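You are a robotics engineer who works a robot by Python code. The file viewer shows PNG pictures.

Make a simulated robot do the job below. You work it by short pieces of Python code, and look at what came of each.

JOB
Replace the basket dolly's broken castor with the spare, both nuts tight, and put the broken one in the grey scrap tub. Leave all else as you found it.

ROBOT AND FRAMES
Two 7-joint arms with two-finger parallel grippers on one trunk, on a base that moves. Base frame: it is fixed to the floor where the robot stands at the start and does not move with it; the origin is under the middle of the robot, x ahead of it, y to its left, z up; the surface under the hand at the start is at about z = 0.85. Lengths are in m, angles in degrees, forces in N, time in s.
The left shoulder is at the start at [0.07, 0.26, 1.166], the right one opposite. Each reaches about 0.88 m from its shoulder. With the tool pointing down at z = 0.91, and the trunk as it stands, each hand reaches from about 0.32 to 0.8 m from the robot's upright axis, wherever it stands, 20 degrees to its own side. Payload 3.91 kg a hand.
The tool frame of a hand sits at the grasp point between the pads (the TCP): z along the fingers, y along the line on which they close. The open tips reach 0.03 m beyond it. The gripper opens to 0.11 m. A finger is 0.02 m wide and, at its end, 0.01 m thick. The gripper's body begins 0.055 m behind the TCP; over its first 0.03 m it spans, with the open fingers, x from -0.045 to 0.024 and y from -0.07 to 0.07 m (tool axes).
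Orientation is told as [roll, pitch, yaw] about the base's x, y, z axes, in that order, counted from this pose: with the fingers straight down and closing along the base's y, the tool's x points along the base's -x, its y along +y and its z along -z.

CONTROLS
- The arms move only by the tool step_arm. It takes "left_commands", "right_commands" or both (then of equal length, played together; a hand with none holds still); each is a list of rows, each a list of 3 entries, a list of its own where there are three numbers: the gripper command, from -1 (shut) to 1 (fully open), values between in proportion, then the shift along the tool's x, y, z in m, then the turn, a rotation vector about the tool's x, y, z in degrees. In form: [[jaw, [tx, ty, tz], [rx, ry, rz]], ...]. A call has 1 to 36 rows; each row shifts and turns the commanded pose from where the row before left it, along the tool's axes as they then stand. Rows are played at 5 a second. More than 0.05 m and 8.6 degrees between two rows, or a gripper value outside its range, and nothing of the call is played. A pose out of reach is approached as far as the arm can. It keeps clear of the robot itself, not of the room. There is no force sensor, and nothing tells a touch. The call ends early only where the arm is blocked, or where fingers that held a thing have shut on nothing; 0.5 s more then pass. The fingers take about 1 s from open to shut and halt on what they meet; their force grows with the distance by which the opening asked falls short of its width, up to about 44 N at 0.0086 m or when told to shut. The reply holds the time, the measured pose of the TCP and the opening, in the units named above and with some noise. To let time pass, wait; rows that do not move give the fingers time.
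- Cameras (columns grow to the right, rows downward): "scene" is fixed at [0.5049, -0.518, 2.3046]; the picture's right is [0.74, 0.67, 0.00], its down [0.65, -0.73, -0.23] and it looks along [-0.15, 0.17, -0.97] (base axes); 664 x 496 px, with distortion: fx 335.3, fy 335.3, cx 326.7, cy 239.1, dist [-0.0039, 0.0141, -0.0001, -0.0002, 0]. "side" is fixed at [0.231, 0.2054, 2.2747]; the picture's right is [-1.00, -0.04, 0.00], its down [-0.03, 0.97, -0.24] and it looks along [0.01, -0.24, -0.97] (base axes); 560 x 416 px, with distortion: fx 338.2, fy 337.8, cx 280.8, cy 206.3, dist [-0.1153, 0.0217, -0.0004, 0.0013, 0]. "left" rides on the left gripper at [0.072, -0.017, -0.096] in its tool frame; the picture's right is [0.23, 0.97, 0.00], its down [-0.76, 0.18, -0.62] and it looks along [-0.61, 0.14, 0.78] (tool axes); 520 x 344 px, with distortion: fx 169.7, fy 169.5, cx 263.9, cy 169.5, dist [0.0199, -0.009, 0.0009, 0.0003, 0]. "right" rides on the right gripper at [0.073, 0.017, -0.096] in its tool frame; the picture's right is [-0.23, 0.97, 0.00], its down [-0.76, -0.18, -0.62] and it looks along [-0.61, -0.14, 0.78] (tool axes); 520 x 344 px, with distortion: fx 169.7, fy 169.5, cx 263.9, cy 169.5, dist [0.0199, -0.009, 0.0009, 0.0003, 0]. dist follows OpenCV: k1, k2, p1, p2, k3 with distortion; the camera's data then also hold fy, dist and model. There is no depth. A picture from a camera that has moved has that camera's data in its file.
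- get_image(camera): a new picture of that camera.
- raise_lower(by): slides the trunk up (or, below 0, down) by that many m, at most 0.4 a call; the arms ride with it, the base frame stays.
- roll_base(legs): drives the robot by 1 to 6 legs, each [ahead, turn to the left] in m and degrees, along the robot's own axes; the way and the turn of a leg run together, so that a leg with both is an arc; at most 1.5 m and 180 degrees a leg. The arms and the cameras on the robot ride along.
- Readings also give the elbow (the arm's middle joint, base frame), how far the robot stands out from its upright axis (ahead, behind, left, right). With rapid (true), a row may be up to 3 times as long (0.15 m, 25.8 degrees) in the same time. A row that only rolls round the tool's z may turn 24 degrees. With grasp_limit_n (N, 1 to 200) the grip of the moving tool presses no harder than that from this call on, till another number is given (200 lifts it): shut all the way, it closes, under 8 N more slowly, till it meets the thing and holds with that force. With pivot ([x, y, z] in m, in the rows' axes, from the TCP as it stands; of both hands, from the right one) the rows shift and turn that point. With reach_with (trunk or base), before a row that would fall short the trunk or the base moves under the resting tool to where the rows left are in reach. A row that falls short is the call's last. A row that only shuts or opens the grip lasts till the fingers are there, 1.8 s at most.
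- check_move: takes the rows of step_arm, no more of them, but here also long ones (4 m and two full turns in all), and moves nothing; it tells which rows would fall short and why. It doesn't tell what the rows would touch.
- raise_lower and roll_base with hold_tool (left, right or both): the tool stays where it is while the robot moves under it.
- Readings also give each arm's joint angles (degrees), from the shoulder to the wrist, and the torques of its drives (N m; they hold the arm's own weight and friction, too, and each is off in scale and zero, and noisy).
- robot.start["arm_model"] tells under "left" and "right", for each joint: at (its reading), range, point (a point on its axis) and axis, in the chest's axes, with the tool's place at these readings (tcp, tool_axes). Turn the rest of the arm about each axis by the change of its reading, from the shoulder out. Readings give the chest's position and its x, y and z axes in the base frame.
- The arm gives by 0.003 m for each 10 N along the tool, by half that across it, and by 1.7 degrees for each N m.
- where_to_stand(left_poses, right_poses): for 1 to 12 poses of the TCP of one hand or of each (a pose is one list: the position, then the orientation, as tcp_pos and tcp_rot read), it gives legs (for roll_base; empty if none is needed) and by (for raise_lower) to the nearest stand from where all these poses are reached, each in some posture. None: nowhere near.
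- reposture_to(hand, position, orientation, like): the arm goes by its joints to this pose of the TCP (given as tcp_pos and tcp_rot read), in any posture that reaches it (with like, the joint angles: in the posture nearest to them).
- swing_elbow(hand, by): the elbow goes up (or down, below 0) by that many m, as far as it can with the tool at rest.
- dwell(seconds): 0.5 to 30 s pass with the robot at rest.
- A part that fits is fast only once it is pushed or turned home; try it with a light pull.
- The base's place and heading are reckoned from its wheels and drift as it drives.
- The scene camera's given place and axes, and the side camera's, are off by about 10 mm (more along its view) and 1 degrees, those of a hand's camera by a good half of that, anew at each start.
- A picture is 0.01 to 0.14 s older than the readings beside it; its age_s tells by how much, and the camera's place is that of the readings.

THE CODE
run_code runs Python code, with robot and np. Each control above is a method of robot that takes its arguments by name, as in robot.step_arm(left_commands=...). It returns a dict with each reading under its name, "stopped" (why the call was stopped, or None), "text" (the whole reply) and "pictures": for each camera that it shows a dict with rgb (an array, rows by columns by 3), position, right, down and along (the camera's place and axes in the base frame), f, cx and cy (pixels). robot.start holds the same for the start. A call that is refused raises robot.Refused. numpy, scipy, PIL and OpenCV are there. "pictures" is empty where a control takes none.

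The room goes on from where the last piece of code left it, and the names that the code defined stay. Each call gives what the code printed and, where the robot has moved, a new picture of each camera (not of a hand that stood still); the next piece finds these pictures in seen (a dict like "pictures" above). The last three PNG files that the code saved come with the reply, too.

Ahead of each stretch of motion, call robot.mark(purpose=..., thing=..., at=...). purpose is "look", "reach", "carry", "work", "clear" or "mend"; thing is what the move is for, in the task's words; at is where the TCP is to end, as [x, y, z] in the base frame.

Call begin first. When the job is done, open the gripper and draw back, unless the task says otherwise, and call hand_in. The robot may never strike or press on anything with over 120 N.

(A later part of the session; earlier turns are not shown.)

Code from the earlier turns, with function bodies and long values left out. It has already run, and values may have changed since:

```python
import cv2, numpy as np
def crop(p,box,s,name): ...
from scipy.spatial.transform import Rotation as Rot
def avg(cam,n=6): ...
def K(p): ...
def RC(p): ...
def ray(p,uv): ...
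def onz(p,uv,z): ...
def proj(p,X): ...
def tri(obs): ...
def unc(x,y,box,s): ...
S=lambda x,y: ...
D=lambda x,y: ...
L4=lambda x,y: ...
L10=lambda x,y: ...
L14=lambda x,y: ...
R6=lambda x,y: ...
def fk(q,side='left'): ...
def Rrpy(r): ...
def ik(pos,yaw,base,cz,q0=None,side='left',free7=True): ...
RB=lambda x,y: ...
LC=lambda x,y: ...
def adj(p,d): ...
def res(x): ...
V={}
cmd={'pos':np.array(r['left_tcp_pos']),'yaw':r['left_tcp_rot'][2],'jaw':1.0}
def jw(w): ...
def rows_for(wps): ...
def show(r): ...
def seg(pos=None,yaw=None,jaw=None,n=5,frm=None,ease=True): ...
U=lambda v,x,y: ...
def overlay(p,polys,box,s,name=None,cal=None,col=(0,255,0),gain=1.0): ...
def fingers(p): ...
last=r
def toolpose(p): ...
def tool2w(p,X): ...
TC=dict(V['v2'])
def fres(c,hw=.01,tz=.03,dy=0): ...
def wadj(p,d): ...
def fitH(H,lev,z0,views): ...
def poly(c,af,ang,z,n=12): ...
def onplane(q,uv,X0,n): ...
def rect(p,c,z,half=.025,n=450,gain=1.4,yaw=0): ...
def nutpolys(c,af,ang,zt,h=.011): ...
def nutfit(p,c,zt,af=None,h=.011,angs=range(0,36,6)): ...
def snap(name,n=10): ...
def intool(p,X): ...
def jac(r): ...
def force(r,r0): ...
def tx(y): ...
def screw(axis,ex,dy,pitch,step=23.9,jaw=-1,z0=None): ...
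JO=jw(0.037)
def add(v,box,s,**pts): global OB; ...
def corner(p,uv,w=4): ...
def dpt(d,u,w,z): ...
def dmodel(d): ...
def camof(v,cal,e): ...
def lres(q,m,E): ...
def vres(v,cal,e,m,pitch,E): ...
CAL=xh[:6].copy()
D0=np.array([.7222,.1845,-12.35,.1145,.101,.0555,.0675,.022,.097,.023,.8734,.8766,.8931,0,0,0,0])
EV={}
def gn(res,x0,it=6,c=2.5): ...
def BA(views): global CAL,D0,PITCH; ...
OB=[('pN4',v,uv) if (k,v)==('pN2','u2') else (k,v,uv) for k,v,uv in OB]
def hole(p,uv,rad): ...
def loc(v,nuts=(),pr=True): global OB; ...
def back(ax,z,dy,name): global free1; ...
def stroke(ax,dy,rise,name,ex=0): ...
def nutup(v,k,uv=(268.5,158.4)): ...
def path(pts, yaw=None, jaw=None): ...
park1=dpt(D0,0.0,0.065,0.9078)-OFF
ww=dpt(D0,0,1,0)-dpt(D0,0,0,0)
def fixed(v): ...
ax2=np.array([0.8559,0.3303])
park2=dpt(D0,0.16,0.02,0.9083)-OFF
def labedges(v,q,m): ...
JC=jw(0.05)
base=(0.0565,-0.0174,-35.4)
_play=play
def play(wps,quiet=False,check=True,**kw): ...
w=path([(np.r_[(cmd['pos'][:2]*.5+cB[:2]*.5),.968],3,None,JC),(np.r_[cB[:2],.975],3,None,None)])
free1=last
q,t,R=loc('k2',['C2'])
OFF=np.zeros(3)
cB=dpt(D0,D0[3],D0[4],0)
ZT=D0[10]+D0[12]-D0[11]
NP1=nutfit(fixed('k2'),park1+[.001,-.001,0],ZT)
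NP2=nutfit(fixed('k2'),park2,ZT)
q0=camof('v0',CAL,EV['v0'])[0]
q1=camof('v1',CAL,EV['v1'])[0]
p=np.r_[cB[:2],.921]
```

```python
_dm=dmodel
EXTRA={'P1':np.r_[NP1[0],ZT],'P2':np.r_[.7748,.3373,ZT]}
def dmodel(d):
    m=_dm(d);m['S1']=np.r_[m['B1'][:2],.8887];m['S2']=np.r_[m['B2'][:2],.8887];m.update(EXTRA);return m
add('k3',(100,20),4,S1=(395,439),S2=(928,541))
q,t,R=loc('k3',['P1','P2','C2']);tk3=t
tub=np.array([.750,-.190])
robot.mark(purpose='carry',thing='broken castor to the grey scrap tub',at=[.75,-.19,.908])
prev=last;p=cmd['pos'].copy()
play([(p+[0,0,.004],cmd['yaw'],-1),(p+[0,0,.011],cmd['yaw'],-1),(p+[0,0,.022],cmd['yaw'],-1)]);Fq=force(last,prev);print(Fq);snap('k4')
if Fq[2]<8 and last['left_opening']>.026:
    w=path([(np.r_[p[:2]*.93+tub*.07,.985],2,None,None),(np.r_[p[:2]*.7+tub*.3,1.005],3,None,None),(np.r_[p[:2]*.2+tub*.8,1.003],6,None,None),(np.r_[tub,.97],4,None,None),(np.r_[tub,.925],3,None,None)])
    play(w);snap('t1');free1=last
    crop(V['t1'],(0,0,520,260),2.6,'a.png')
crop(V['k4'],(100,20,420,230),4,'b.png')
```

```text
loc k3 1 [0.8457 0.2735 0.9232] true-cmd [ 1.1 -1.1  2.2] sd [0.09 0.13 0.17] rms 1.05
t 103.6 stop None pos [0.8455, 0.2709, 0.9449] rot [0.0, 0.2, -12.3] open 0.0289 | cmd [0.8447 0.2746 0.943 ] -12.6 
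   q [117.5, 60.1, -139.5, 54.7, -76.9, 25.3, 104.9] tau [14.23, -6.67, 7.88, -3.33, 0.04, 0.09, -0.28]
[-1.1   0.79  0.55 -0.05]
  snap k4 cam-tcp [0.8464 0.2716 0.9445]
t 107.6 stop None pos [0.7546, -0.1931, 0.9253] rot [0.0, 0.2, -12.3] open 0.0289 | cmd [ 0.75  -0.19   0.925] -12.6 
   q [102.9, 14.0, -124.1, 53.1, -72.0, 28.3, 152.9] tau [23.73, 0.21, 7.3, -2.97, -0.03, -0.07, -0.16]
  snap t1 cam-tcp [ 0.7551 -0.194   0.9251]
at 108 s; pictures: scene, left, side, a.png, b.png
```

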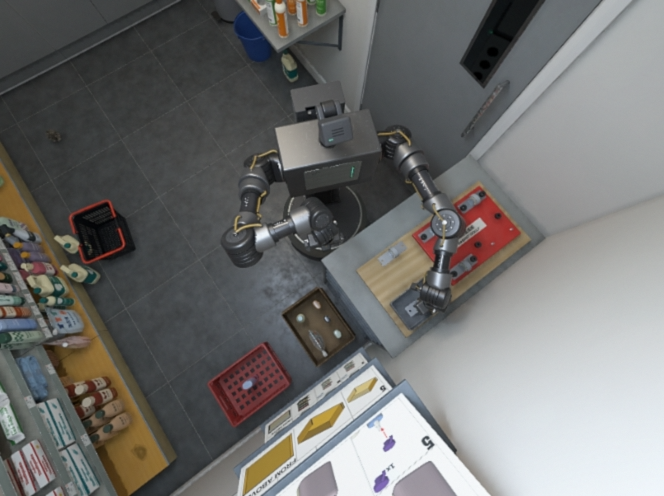

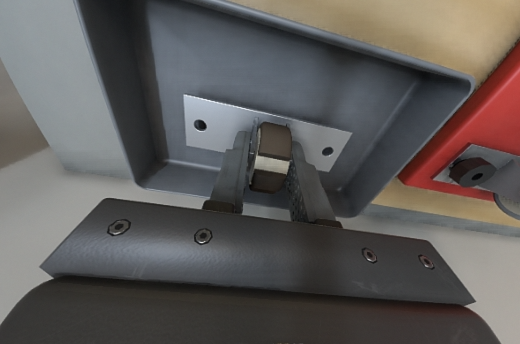

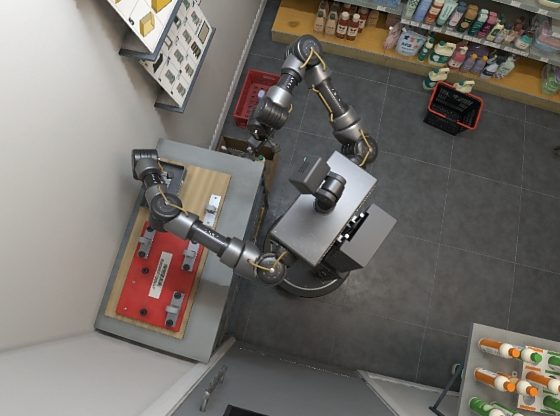

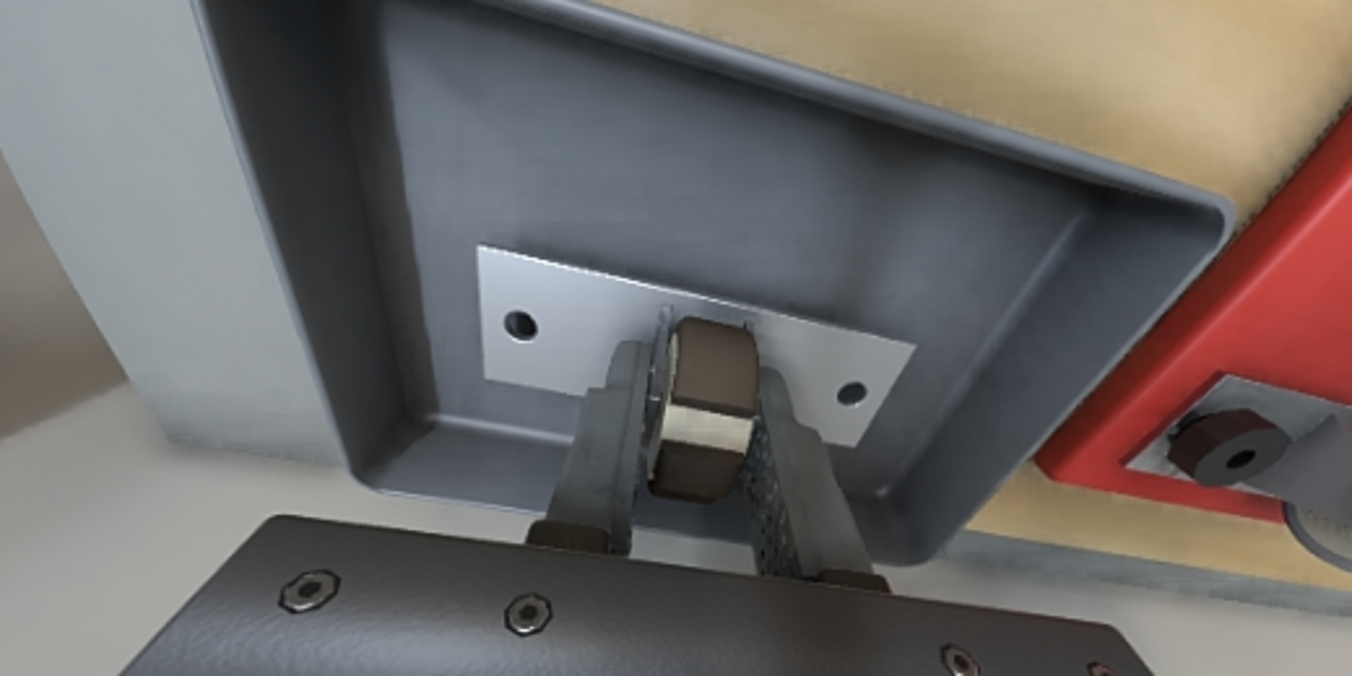

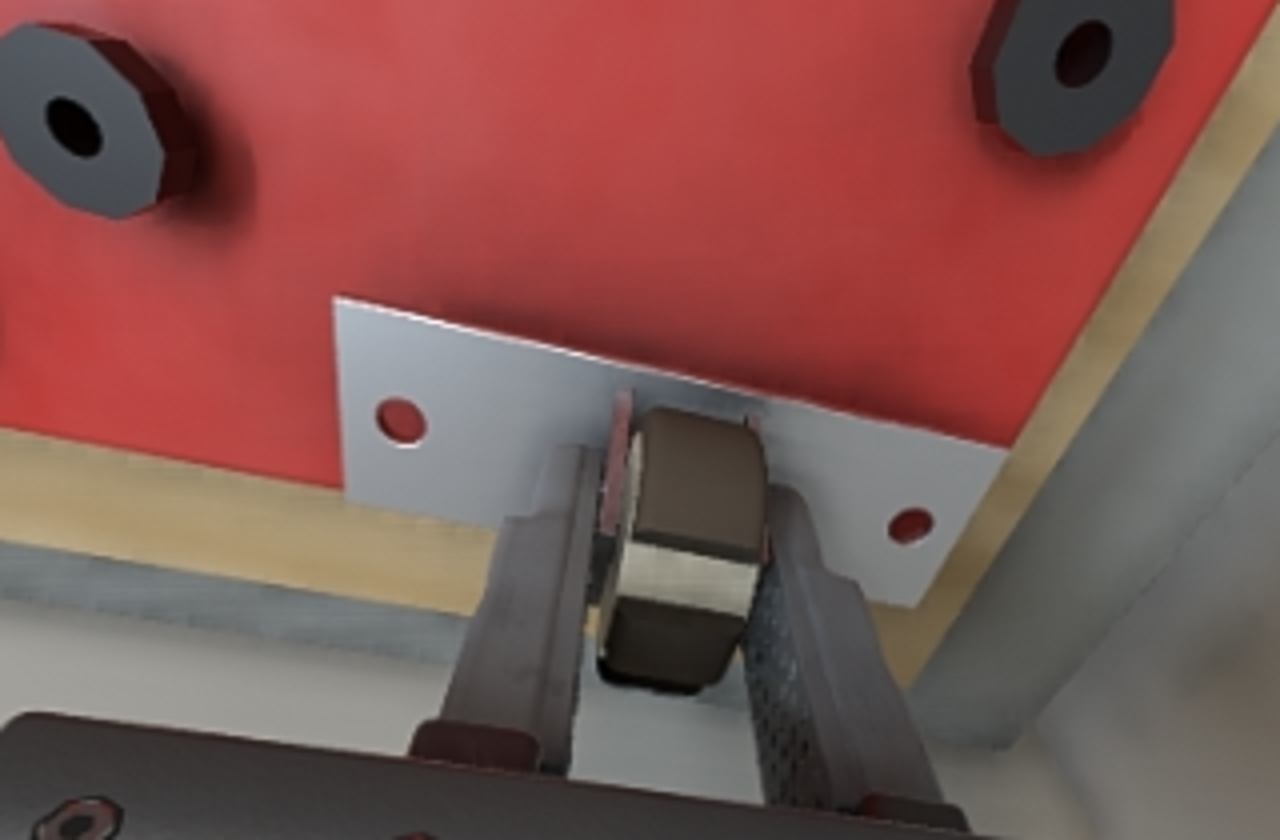

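```python
def sync(t=None):
    v=list(V)[-1];p=V[v];R=toolpose(p)[1];yc=np.degrees(np.arctan2(-R[0,1],R[1,1]));yr=p['rot'][2]
    d=lambda a:(a-cmd['yaw']+180)%360-180
    cmd['yaw']+=(d(yc)+d(yr))/2;cmd['pos']=(p['tcp']*.6+toolpose(p)[0]*.4) if t is None else np.array(t,float)
sync();print(cmd)
p=cmd['pos'].copy()
play([(np.r_[p[:2],z],cmd['yaw'],-1) for z in (.917,.911,.9075)]);print(force(last,free1));snap('t2')
crop(V['t2'],(0,0,520,260),2.6,'a.png')
```

```text
{'pos': array([ 0.75478769, -0.19347248,  0.92522087]), 'yaw': np.float64(-12.337307381773604), 'jaw': -1}
t 108.7 stop None pos [0.7536, -0.1919, 0.9086] rot [0.0, 0.1, -12.3] open 0.0289 | cmd [ 0.7548 -0.1935  0.9075] -12.3 
   q [101.1, 14.4, -123.6, 53.2, -71.0, 26.8, 153.3] tau [22.23, -0.23, 6.47, -2.51, -0.26, -0.09, -0.2]
[-0.24  0.86 -2.43 -0.04]
  snap t2 cam-tcp [ 0.7536 -0.1919  0.9095]
at 109 s; pictures: scene, left, side, a.png
```

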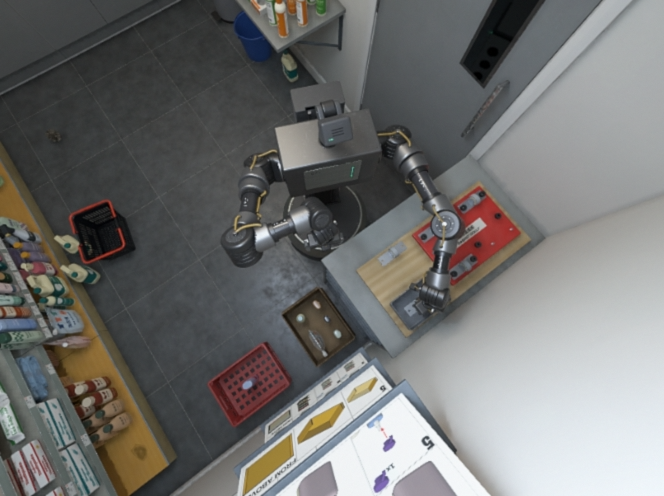

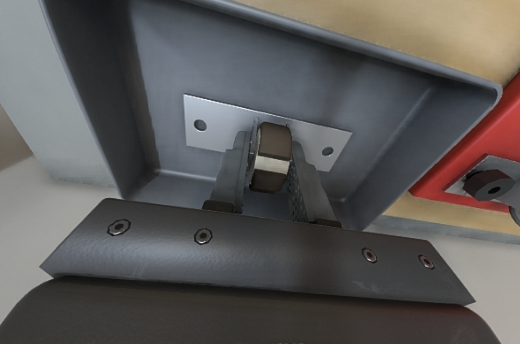

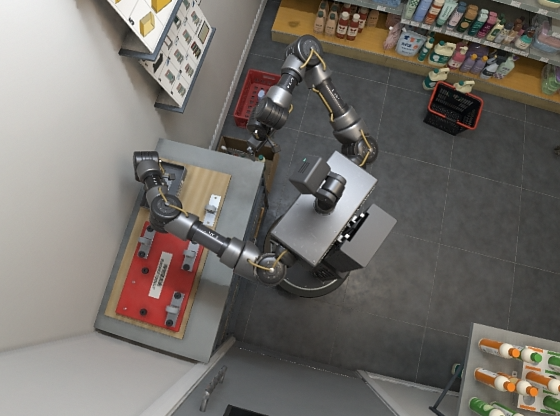

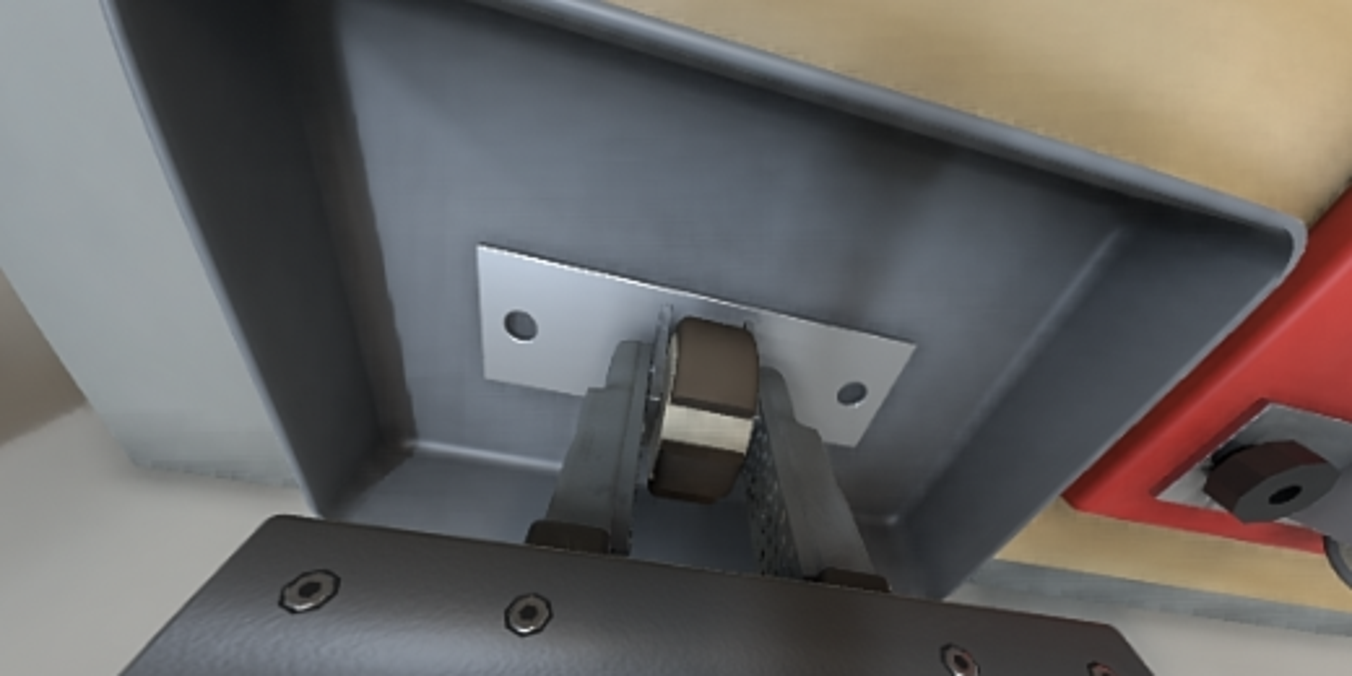

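```python
sp=np.array([.5325,-.100]);p=cmd['pos'].copy()
robot.mark(purpose='clear',thing='broken castor in the scrap tub',at=[float(p[0]),float(p[1]),.96])
play([(p,cmd['yaw'],JC)],quiet=True)
robot.mark(purpose='reach',thing='spare castor',at=[.5325,-.1,.903])
w=path([(np.r_[p[:2],.958],3,None,None),(np.r_[p[:2]*.6+sp*.4,.985],5,cmd['yaw']-80,None),(np.r_[sp,.962],6,-191.5,None)])
play(w,rapid=True);snap('sp1');free1=last
crop(V['sp1'],(170,50,360,180),7,'a.png')
```

```text
t 113.7 stop None pos [0.5307, -0.0967, 0.962] rot [-0.1, 0.2, 168.6] open 0.0496 | cmd [ 0.5325 -0.1     0.962 ] -191.5 
   q [123.0, 27.2, -125.3, 126.7, -58.3, 12.6, 27.8] tau [15.08, -0.83, 8.28, -1.23, 0.02, -0.15, -0.18]
  snap sp1 cam-tcp [ 0.5315 -0.0979  0.9615]
at 114 s; pictures: scene, left, side, a.png
```

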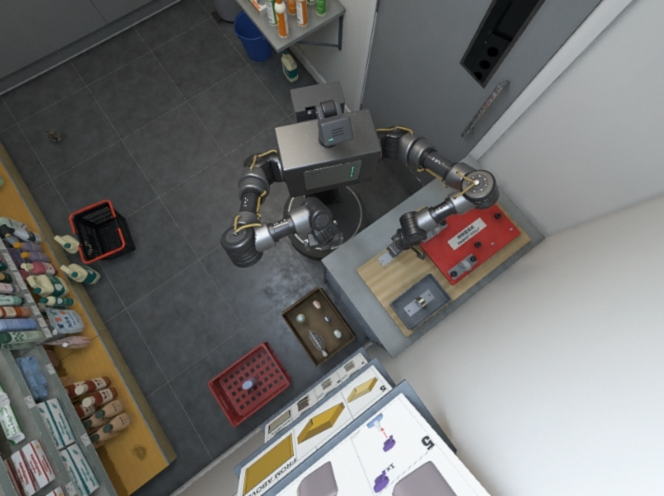

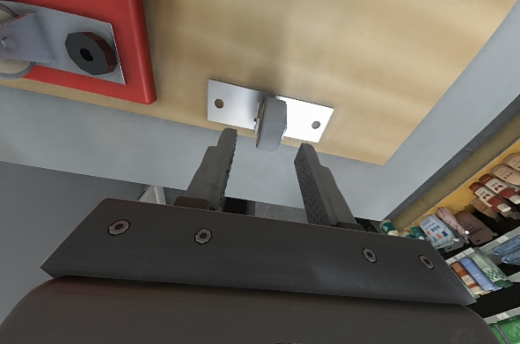

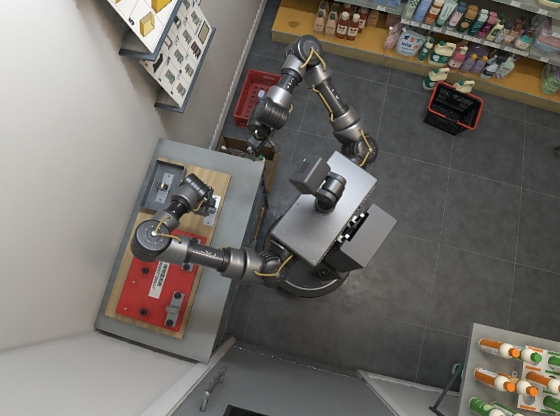

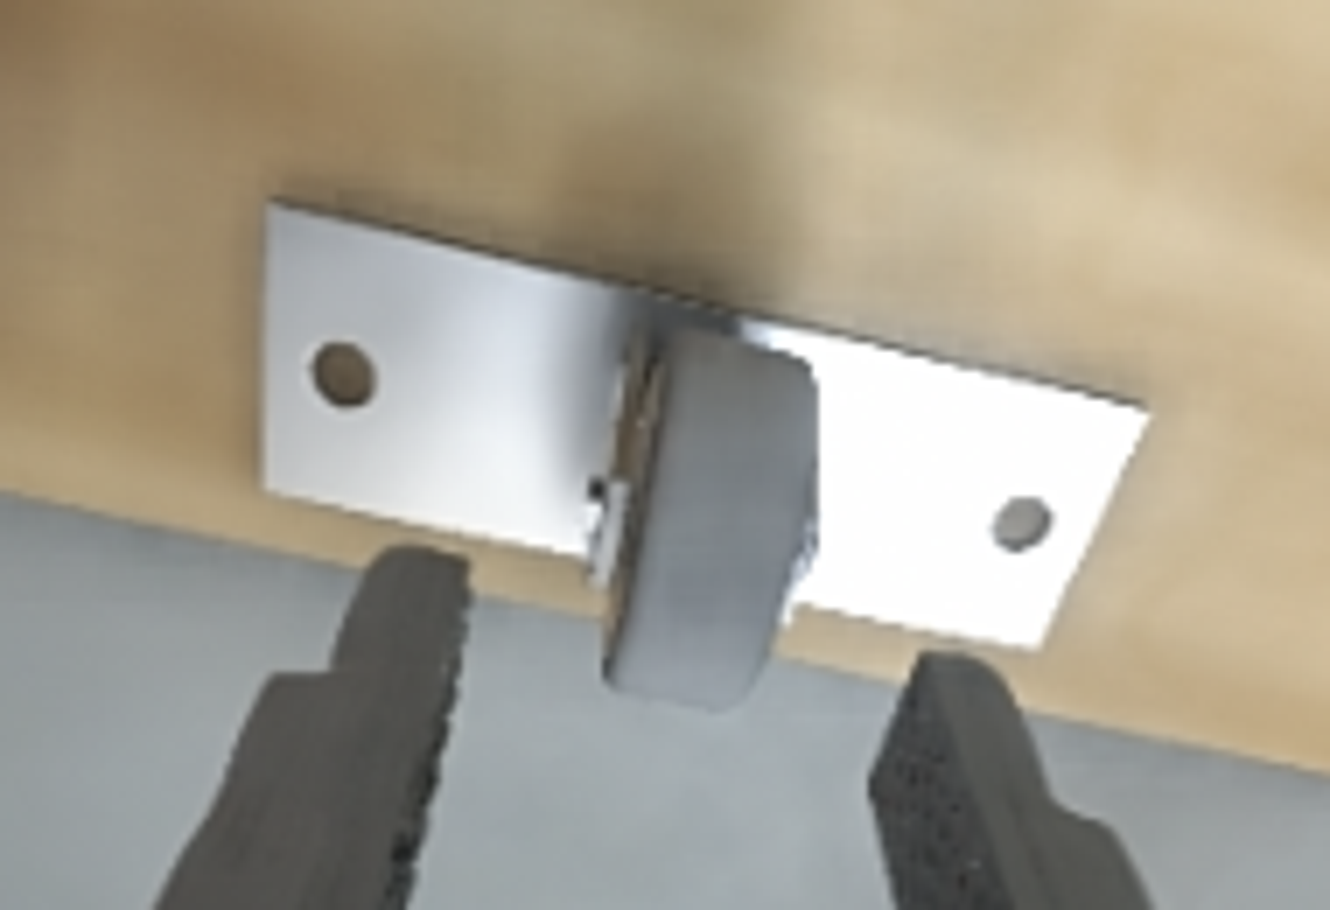

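```python
def platefit(pts,box,s,tilt=False):
    # plate pose in the tool frame; pts: hole -y, hole +y, corners (+x,-y),(-x,-y),(+x,+y),(-x,+y)
    hs,pl,pw=D0[5:8];L_=np.array([[0,-hs,0],[0,hs,0],[pw,-pl,0],[-pw,-pl,0],[pw,pl,0],[-pw,pl,0]]);q=adj(TC,CAL)
    uv=np.array([unc(*a,box,s) for a in pts]);wt=np.array([2,2,1,1,1,1])[:,None]
    f=lambda x:np.r_[((proj(q,Rot.from_rotvec(x[3:]).apply(L_)+x[:3])-uv)*wt).ravel()/.3,x[3:5]/np.radians(2 if tilt else .2)]
    x,r,sd=gn(f,[0,0,.06,0,0,0],8);print('plate in tool',(x[:3]*1000).round(1),np.degrees(x[3:]).round(2),'rms',r.std().round(2));return x
x=platefit([(343,374),(1022,523),(267,203),(263,489),(1151,412),(1039,650)],(170,50),7)
xb=platefit([(401,420),(911,525),(334,296),(347,501),(1009,450),(915,606)],(100,20),4)
sync();R=toolpose(V['sp1'])[1];c=cmd['pos']+R@x[:3];print(c)
p=c+[0,0,.0425];y=cmd['yaw']-np.degrees(x[5])
play(path([(np.r_[p[:2],.935],2,y,None),(p,3,None,None)])+[(p,y,-1)]);snap('sp2');print(force(last,free1))
crop(V['sp2'],(170,70,370,200),7,'a.png')
```

```text
plate in tool [  1.2   3.4 100.4] [-0.06  0.02  0.08] rms 0.76
plate in tool [ 0.7  0.2 42.9] [-0.   -0.01  0.49] rms 0.42
[ 0.53189335 -0.10064989  0.86145342]
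t 116.0 stop None pos [0.5318, -0.1016, 0.9058] rot [-0.1, 0.1, 168.1] open 0.0292 | cmd [ 0.5319 -0.1006  0.904 ] -191.5 
   q [114.8, 25.9, -127.1, 124.8, -57.0, 4.6, 26.4] tau [15.55, -0.99, 8.1, -0.73, -0.3, 0.07, -0.2]
  snap sp2 cam-tcp [ 0.5315 -0.1016  0.9049]
[-0.19  1.54  1.85 -0.02]
at 116 s; pictures: scene, left, side, a.png
```

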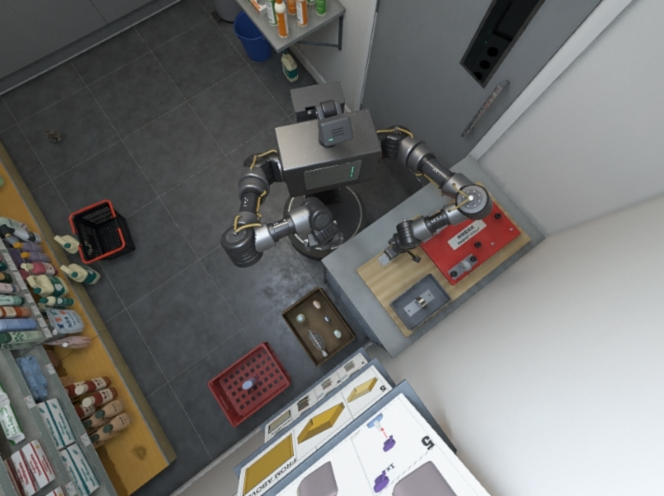

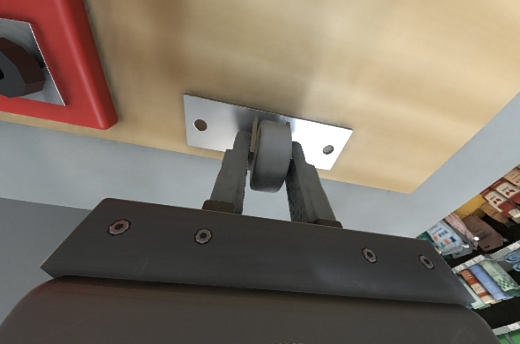

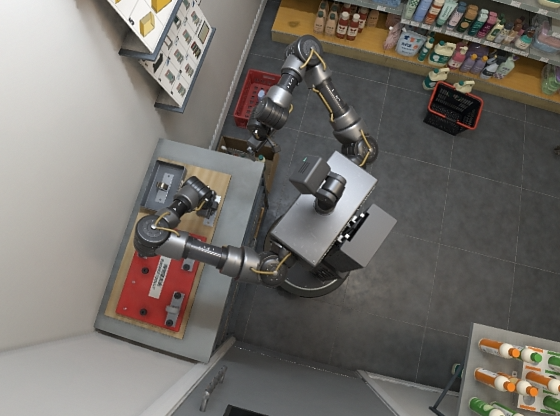

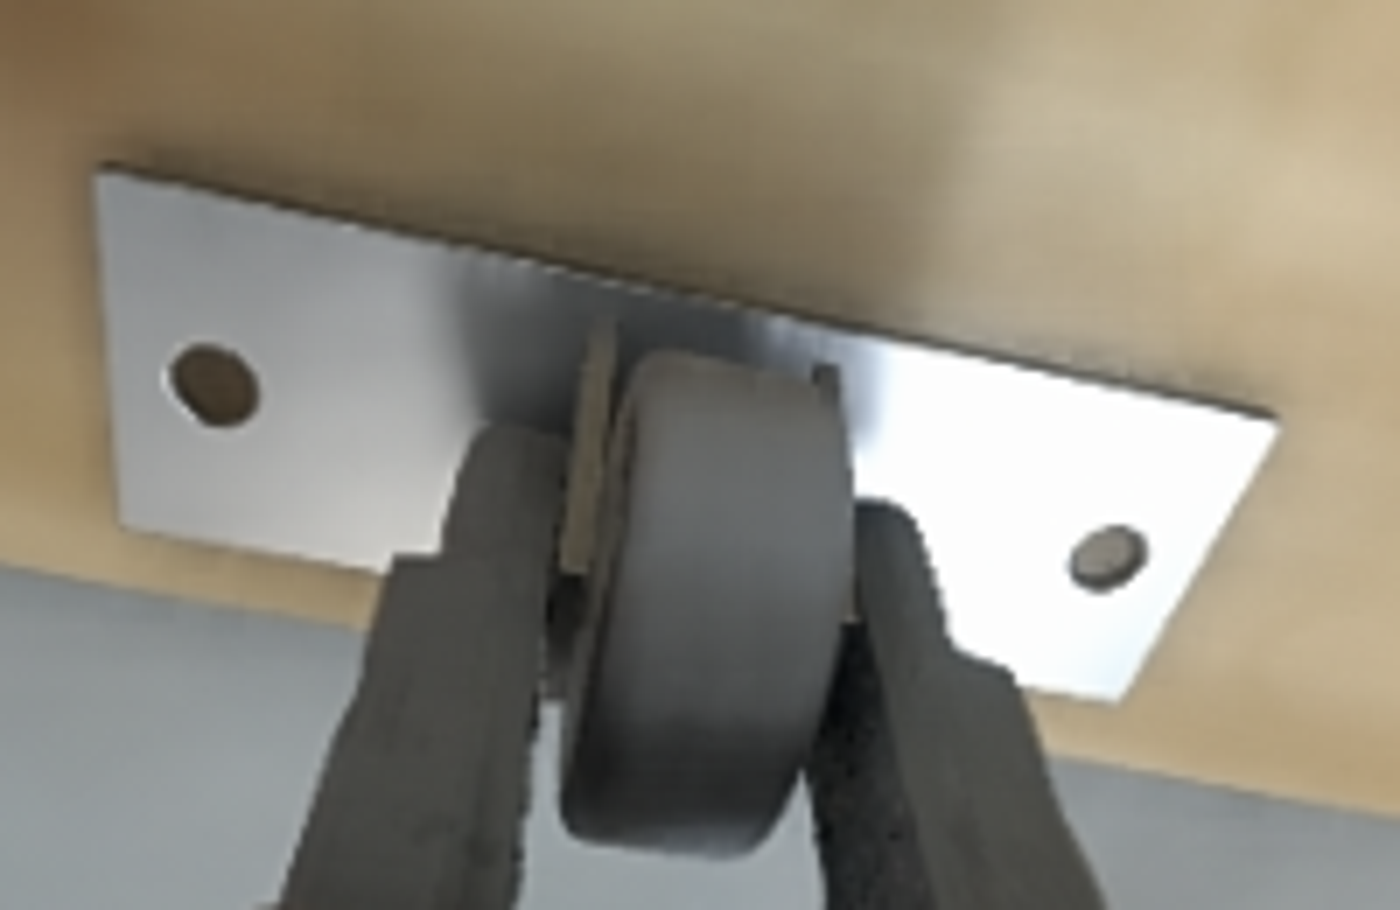

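```python
xs=platefit([(212,386),(1109,558),(94,169),(121,528),(1284,423),(1121,701)],(170,70),7)
sync();p=cmd['pos'].copy();yS=D0[2]-180+np.degrees(xs[5]);tS=dpt(D0,D0[3],D0[4],D0[11])-Rrpy([0,0,yS])@xs[:3];print(tS,yS)
robot.mark(purpose='carry',thing='spare castor onto the dolly studs',at=[float(a) for a in tS])
w=path([(p+[0,0,.03],2,None,None),(np.r_[p[:2]*.93+tS[:2]*.07,.992],3,None,None),(np.r_[p[:2]*.65+tS[:2]*.35,1.003],4,yS,None),(np.r_[p[:2]*.15+tS[:2]*.85,.985],6,None,None),(np.r_[tS[:2],.953],4,None,None),(np.r_[tS[:2],.9395],2,None,None)])
play(w);snap('sp3');free1=last;q,t,R=loc('sp3',['P1','P2','C2'])
overlay(fixed('sp3'),[poly(dmodel(D0)[k],.008,0,dmodel(D0)[k][2],16) for k in ['S1','S2','P1','P2','C2']],(100,50,500,240),3.4,'a.png');crop(V['sp3'],(170,70,370,200),7,'b.png')
```

```text
plate in tool [ 1.5  0.1 43. ] [-0.03 -0.   -0.4 ] rms 0.53
[0.84322422 0.27505132 0.92233373] -192.91729004457508
t 120.7 stop None pos [0.8415, 0.2764, 0.9362] rot [-0.1, 0.1, 167.5] open 0.0292 | cmd [0.8432 0.2751 0.9395] -192.9 
   q [118.0, 61.4, -140.4, 57.0, -75.4, 24.5, -74.1] tau [14.67, -6.46, 7.85, -2.78, 0.13, -0.18, -0.15]
  snap sp3 cam-tcp [0.8422 0.2769 0.9377]
  loc sp3 34 [0.8415 0.2759 0.9367] true-cmd [-1.8  0.8 -2.8] sd [0.26 0.23 0.25] rms 0.97
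at 121 s; pictures: scene, left, side, a.png, b.png
```

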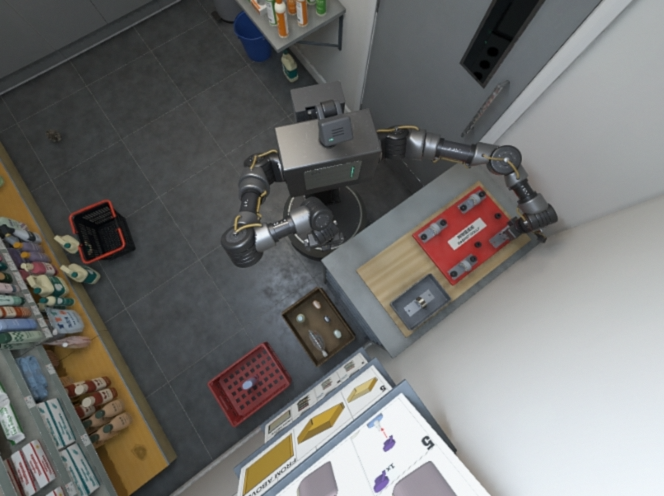

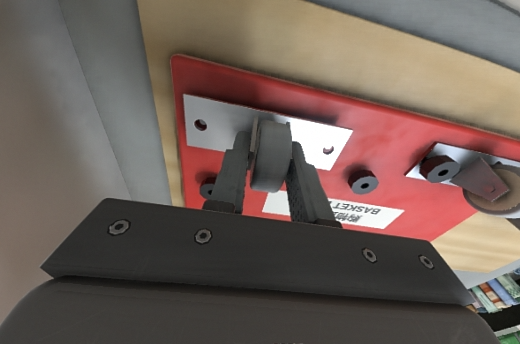

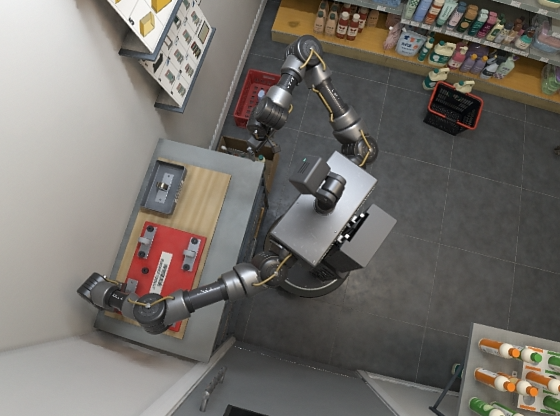

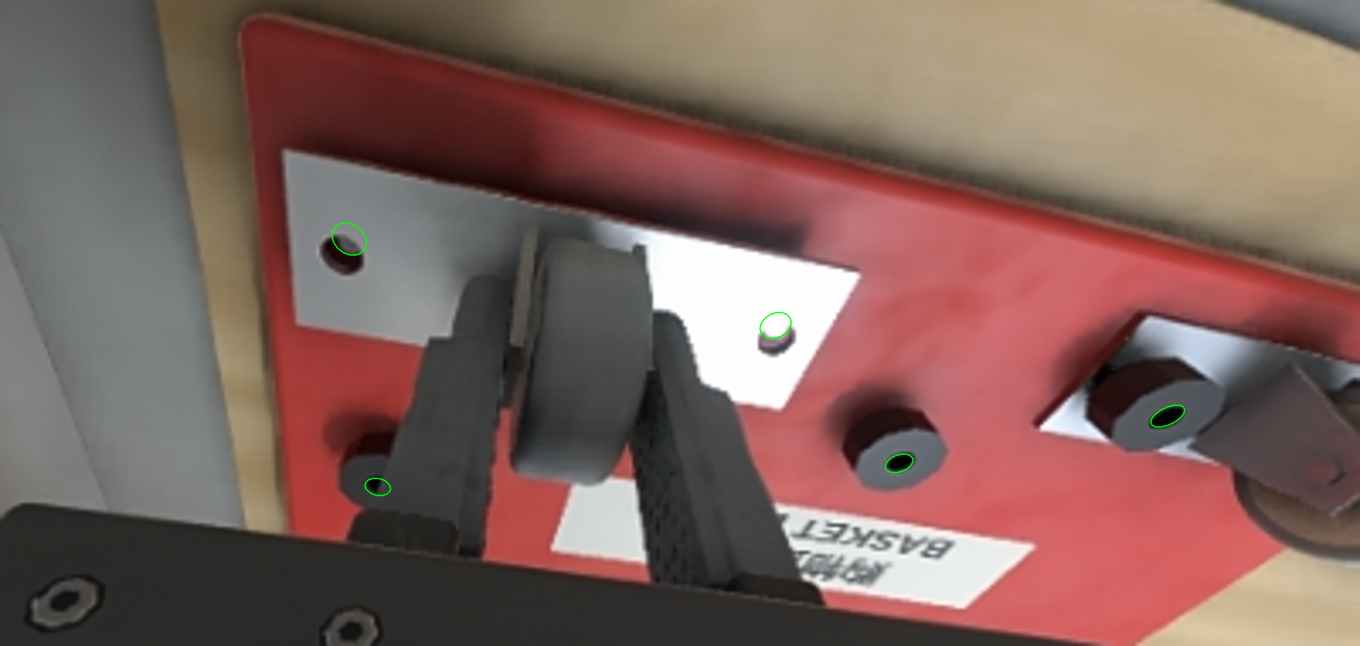

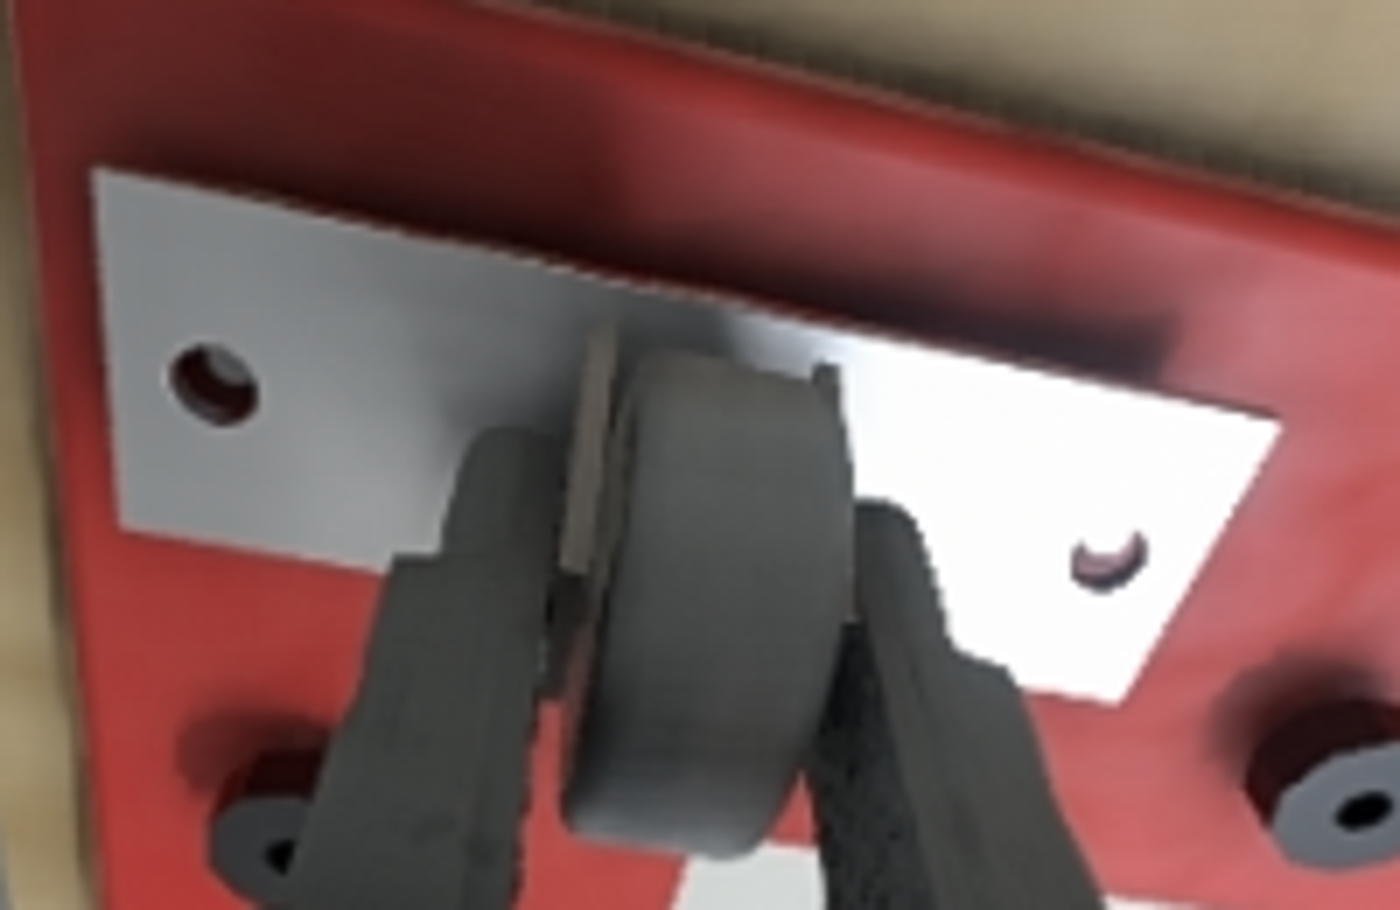

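```python
OB=[o for o in OB if not(o[0]=='P2' and o[1]=='sp3')]
add('sp3',(100,50),3.4,pC2f=(1146,316),pC2a=(1037,429))
q,t,R=loc('sp3',['P1','C2']);m=dmodel(D0)
def holeerr(t,R):
    Hh=[t+R@(Rot.from_rotvec(xs[3:]).apply([0,s*D0[5],0])+xs[:3]) for s in (1,-1)];e1=m['S1']-Hh[0];e2=m['S2']-Hh[1]
    dy=np.degrees(((e1-e2)@ww)/(2*D0[5]));print('stud-hole',(e1*1000).round(2),(e2*1000).round(2),'dyaw',dy.round(2));return (e1+e2)/2,dy
e,dy=holeerr(t,R);sync(t)
p=t+[e[0],e[1],0];y=cmd['yaw']+dy
play([(p,y,-1),(p-[0,0,.0015],y,-1),(p-[0,0,.004],y,-1)]);print(force(last,free1));snap('sp4');q,t,R=loc('sp4',['P1','C2']);e,dy=holeerr(t,R)
crop(V['sp4'],(170,70,370,200),7,'b.png')
```

```text
loc sp3 33 [0.8422 0.2763 0.9371] true-cmd [-1.   1.2 -2.4] sd [0.25 0.26 0.25] rms 0.76
stud-hole [ 0.5  -1.16 -5.37] [ 1.29 -1.33 -5.39] dyaw -0.42
t 121.8 stop None pos [0.8429, 0.2752, 0.9348] rot [0.0, 0.0, 166.9] open 0.0292 | cmd [0.8431 0.275  0.9331] -192.9 
   q [117.4, 61.2, -140.3, 56.9, -75.0, 24.7, -74.3] tau [13.48, -6.83, 7.42, -2.75, 0.09, 0.1, -0.22]
[-0.75 -0.83 -2.02 -0.06]
  snap sp4 cam-tcp [0.8438 0.2749 0.9346]
  loc sp4 33 [0.8428 0.2741 0.9343] true-cmd [-0.3 -0.9  1.2] sd [0.28 0.26 0.27] rms 1.52
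stud-hole [ 0.47  0.87 -2.58] [ 0.3   0.91 -2.58] dyaw 0.09
at 122 s; pictures: scene, side, b.png
```

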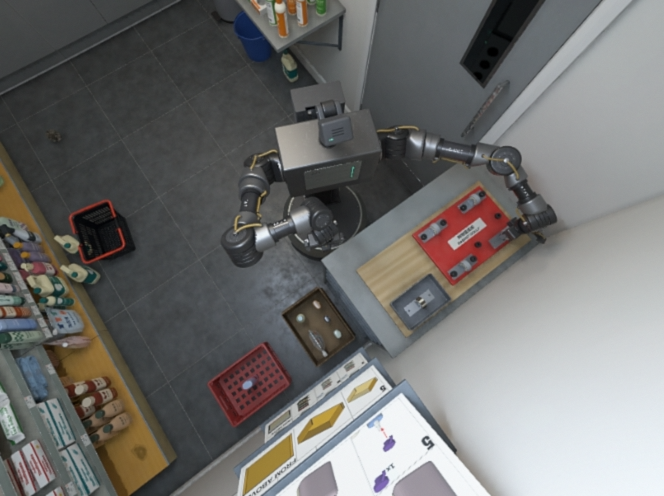

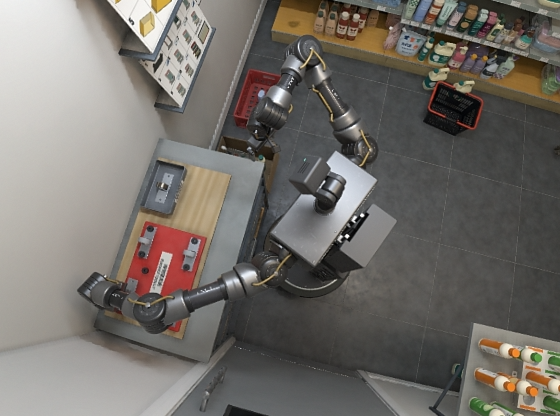

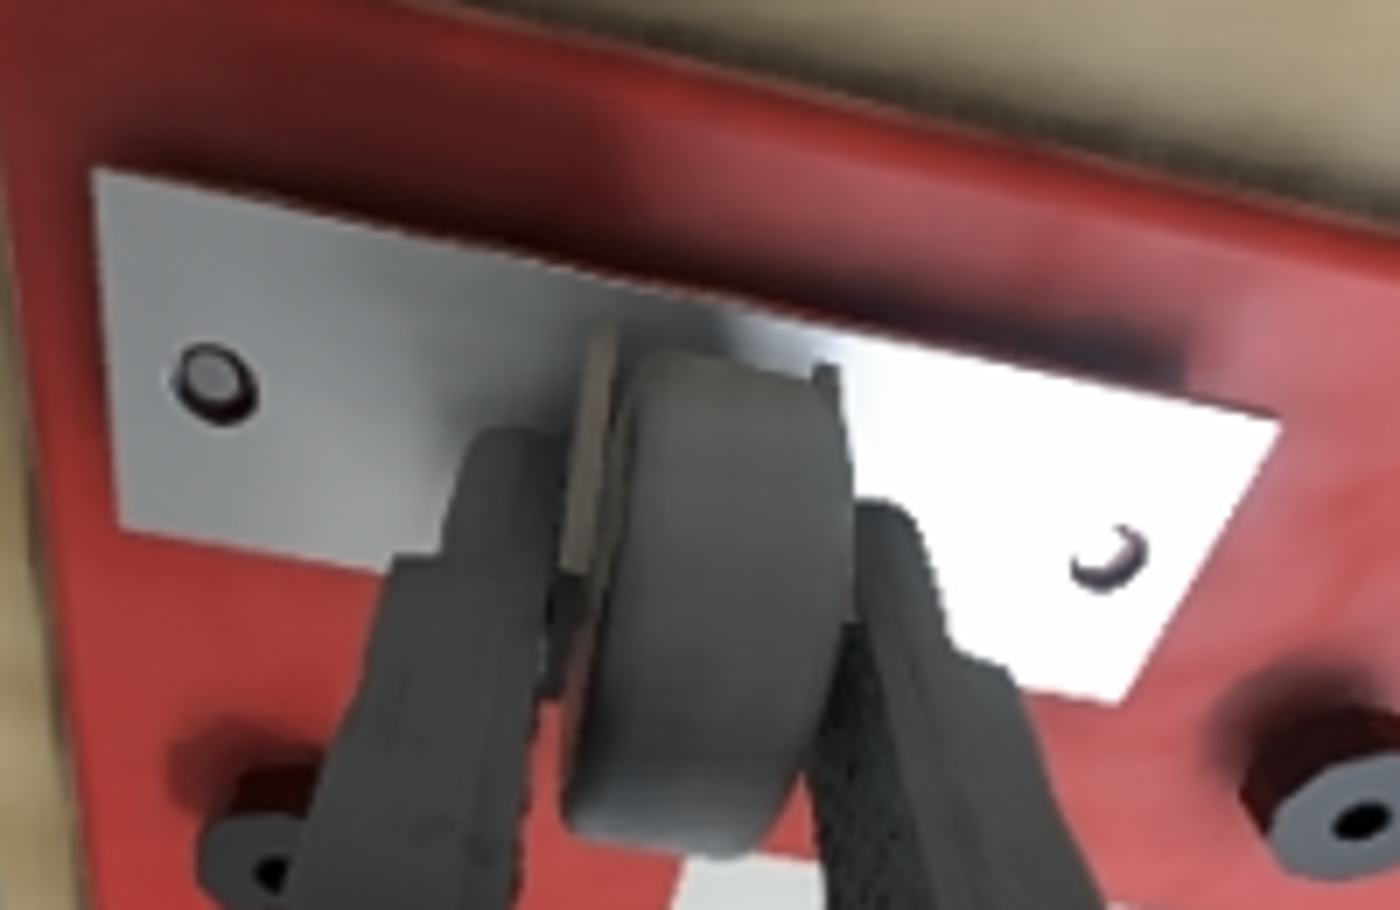

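```python
p=cmd['pos']+[.0001,.0004,0];y=cmd['yaw']
play([(np.r_[p[:2],z],y,-1) for z in (.9315,.929)]);Fq=force(last,free1);print(Fq)
if Fq[2]>-8:
    play([(np.r_[p[:2],z],y,-1) for z in (.9255,.9225,.9203)]);print(force(last,free1))
snap('sp5');q,t,R=loc('sp5',['P1','C2']);e,dy=holeerr(t,R)
crop(V['sp5'],(170,70,370,200),7,'b.png')
```

```text
t 122.7 stop None pos [0.8419, 0.2751, 0.9293] rot [0.0, 0.0, 166.9] open 0.0292 | cmd [0.8432 0.2754 0.929 ] -192.9 
   q [116.9, 61.4, -140.1, 57.1, -74.5, 24.5, -74.0] tau [14.37, -6.91, 8.12, -3.16, -0.16, -0.02, -0.2]
[-1.28 -0.05  1.5  -0.04]
t 123.7 stop None pos [0.8413, 0.2761, 0.9231] rot [-0.1, 0.1, 166.9] open 0.0292 | cmd [0.8432 0.2754 0.9203] -192.9 
   q [114.6, 62.0, -136.5, 56.4, -75.4, 22.7, -74.9] tau [13.54, -5.03, 6.57, -2.47, -0.21, -0.24, -0.18]
[-0.99  1.01 -2.97 -0.03]
  snap sp5 cam-tcp [0.8445 0.2752 0.9222]
  loc sp5 22 [0.8426 0.275  0.9229] true-cmd [-0.7 -0.4  2.6] sd [0.27 0.25 0.26] rms 0.74
stud-hole [0.64 0.01 8.88] [0.46 0.05 8.83] dyaw 0.1
at 124 s; pictures: scene, left, side, b.png
```

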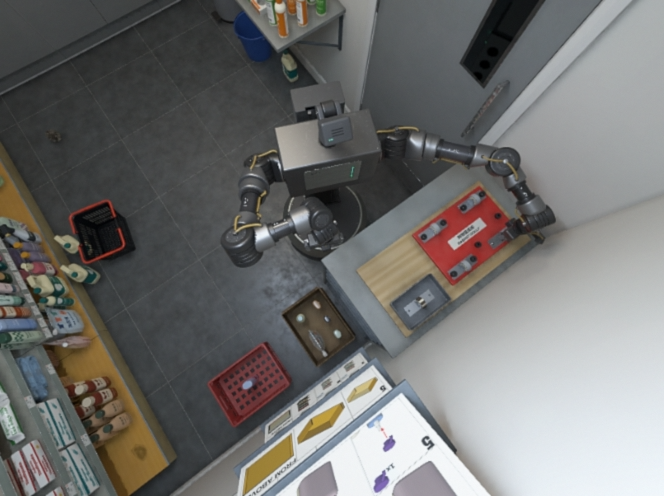

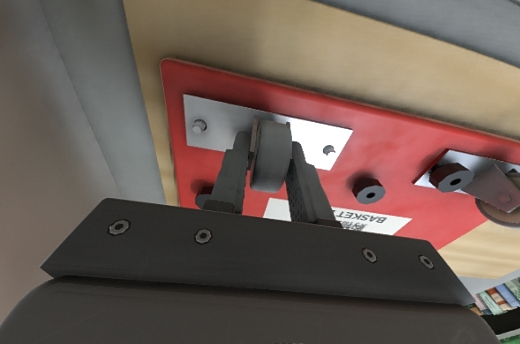

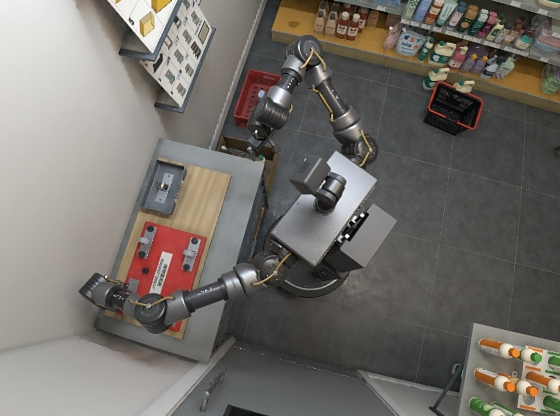

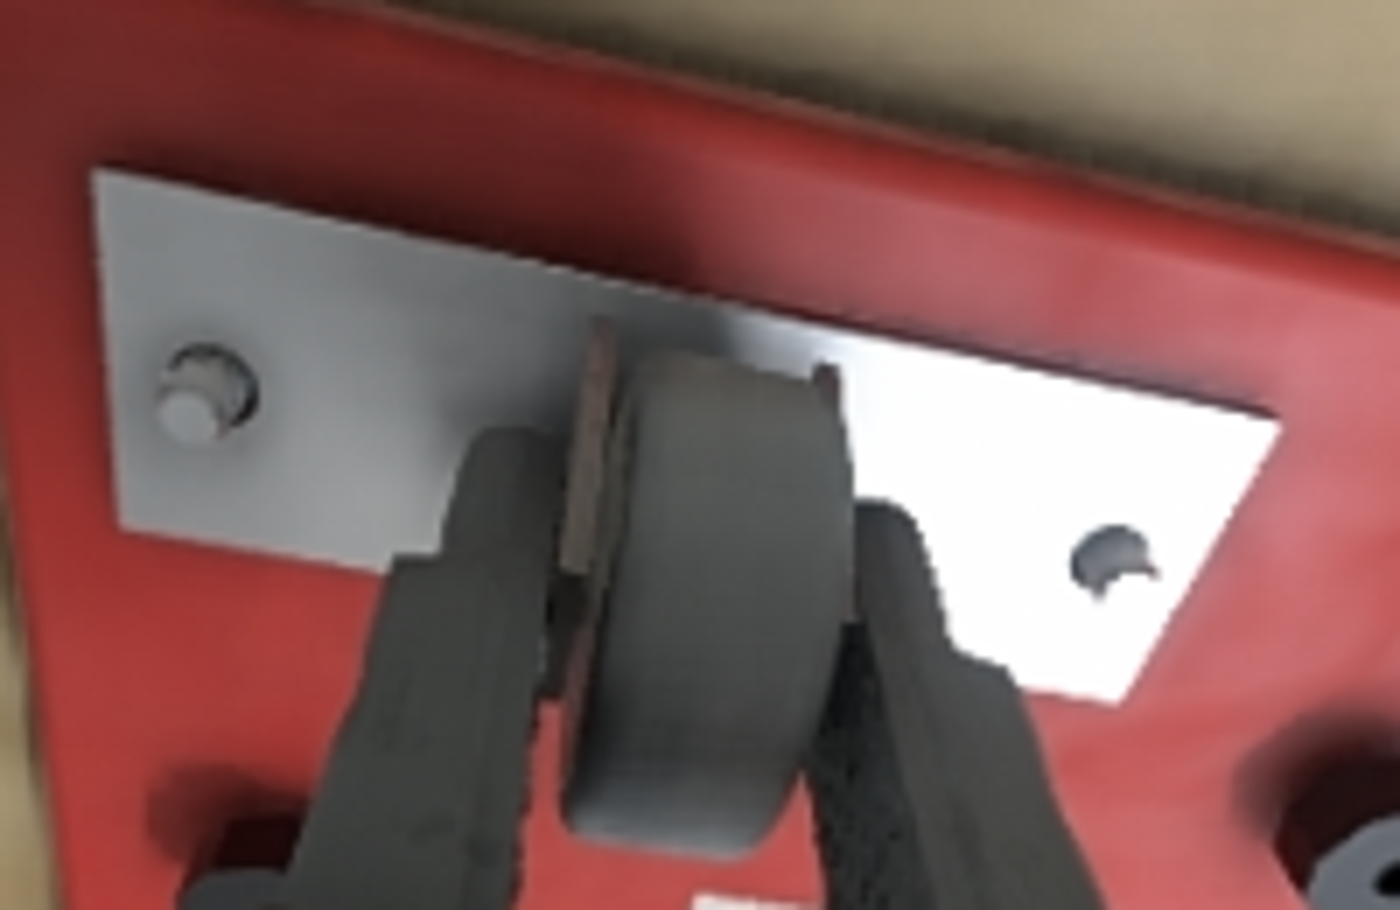

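```python
p=cmd['pos'].copy();P1=m['P1']
robot.mark(purpose='clear',thing='spare castor',at=[float(p[0]),float(p[1]),.975])
play([(p,cmd['yaw'],jw(.046))],quiet=True)
robot.mark(purpose='reach',thing='first nut on the deck',at=[float(P1[0]),float(P1[1]),.9085])
w=path([(np.r_[p[:2],.975],3,None,None),(np.r_[p[:2]*.5+P1[:2]*.5,.975],4,-113,JO),(np.r_[P1[:2],.945],4,-45,None),(np.r_[P1[:2],.930],2,-32.9,None)])
play(w,rapid=True);snap('n1');free1=last;q,t,R=loc('n1',['C2']);n=nutfit(fixed('n1'),P1,ZT);print(n,onz(q,hole(V['n1'],proj(q,P1)[0],4.6),ZT))
overlay(fixed('n1'),nutpolys(n[0],n[2],n[1],ZT)+[np.array([m[k] for k in ['pB1n','pB1f','pB2f','pB2n']]),poly(m['S1'],.006,0,.8887,16)],(200,90,500,230),4.6,'a.png',gain=1.3);
```

```text
t 127.3 stop None pos [0.7842, 0.1728, 0.9311] rot [0.2, -0.1, -33.0] open 0.0368 | cmd [0.7852 0.1716 0.93  ] -32.9 
   q [115.5, 63.9, -124.9, 83.0, -79.6, 12.1, 109.2] tau [12.92, -5.39, 10.4, -0.47, -0.05, -0.14, -0.22]
  snap n1 cam-tcp [0.7844 0.1721 0.9315]
  loc n1 44 [0.7846 0.1718 0.9319] true-cmd [-0.6  0.2  1.9] sd [0.08 0.16 0.15] rms 0.5
(array([0.7846, 0.1706]), 20.7, 0.026, -1.07) [0.78457276 0.17057198 0.89284283]
at 127 s; pictures: scene, left, side, a.png
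```

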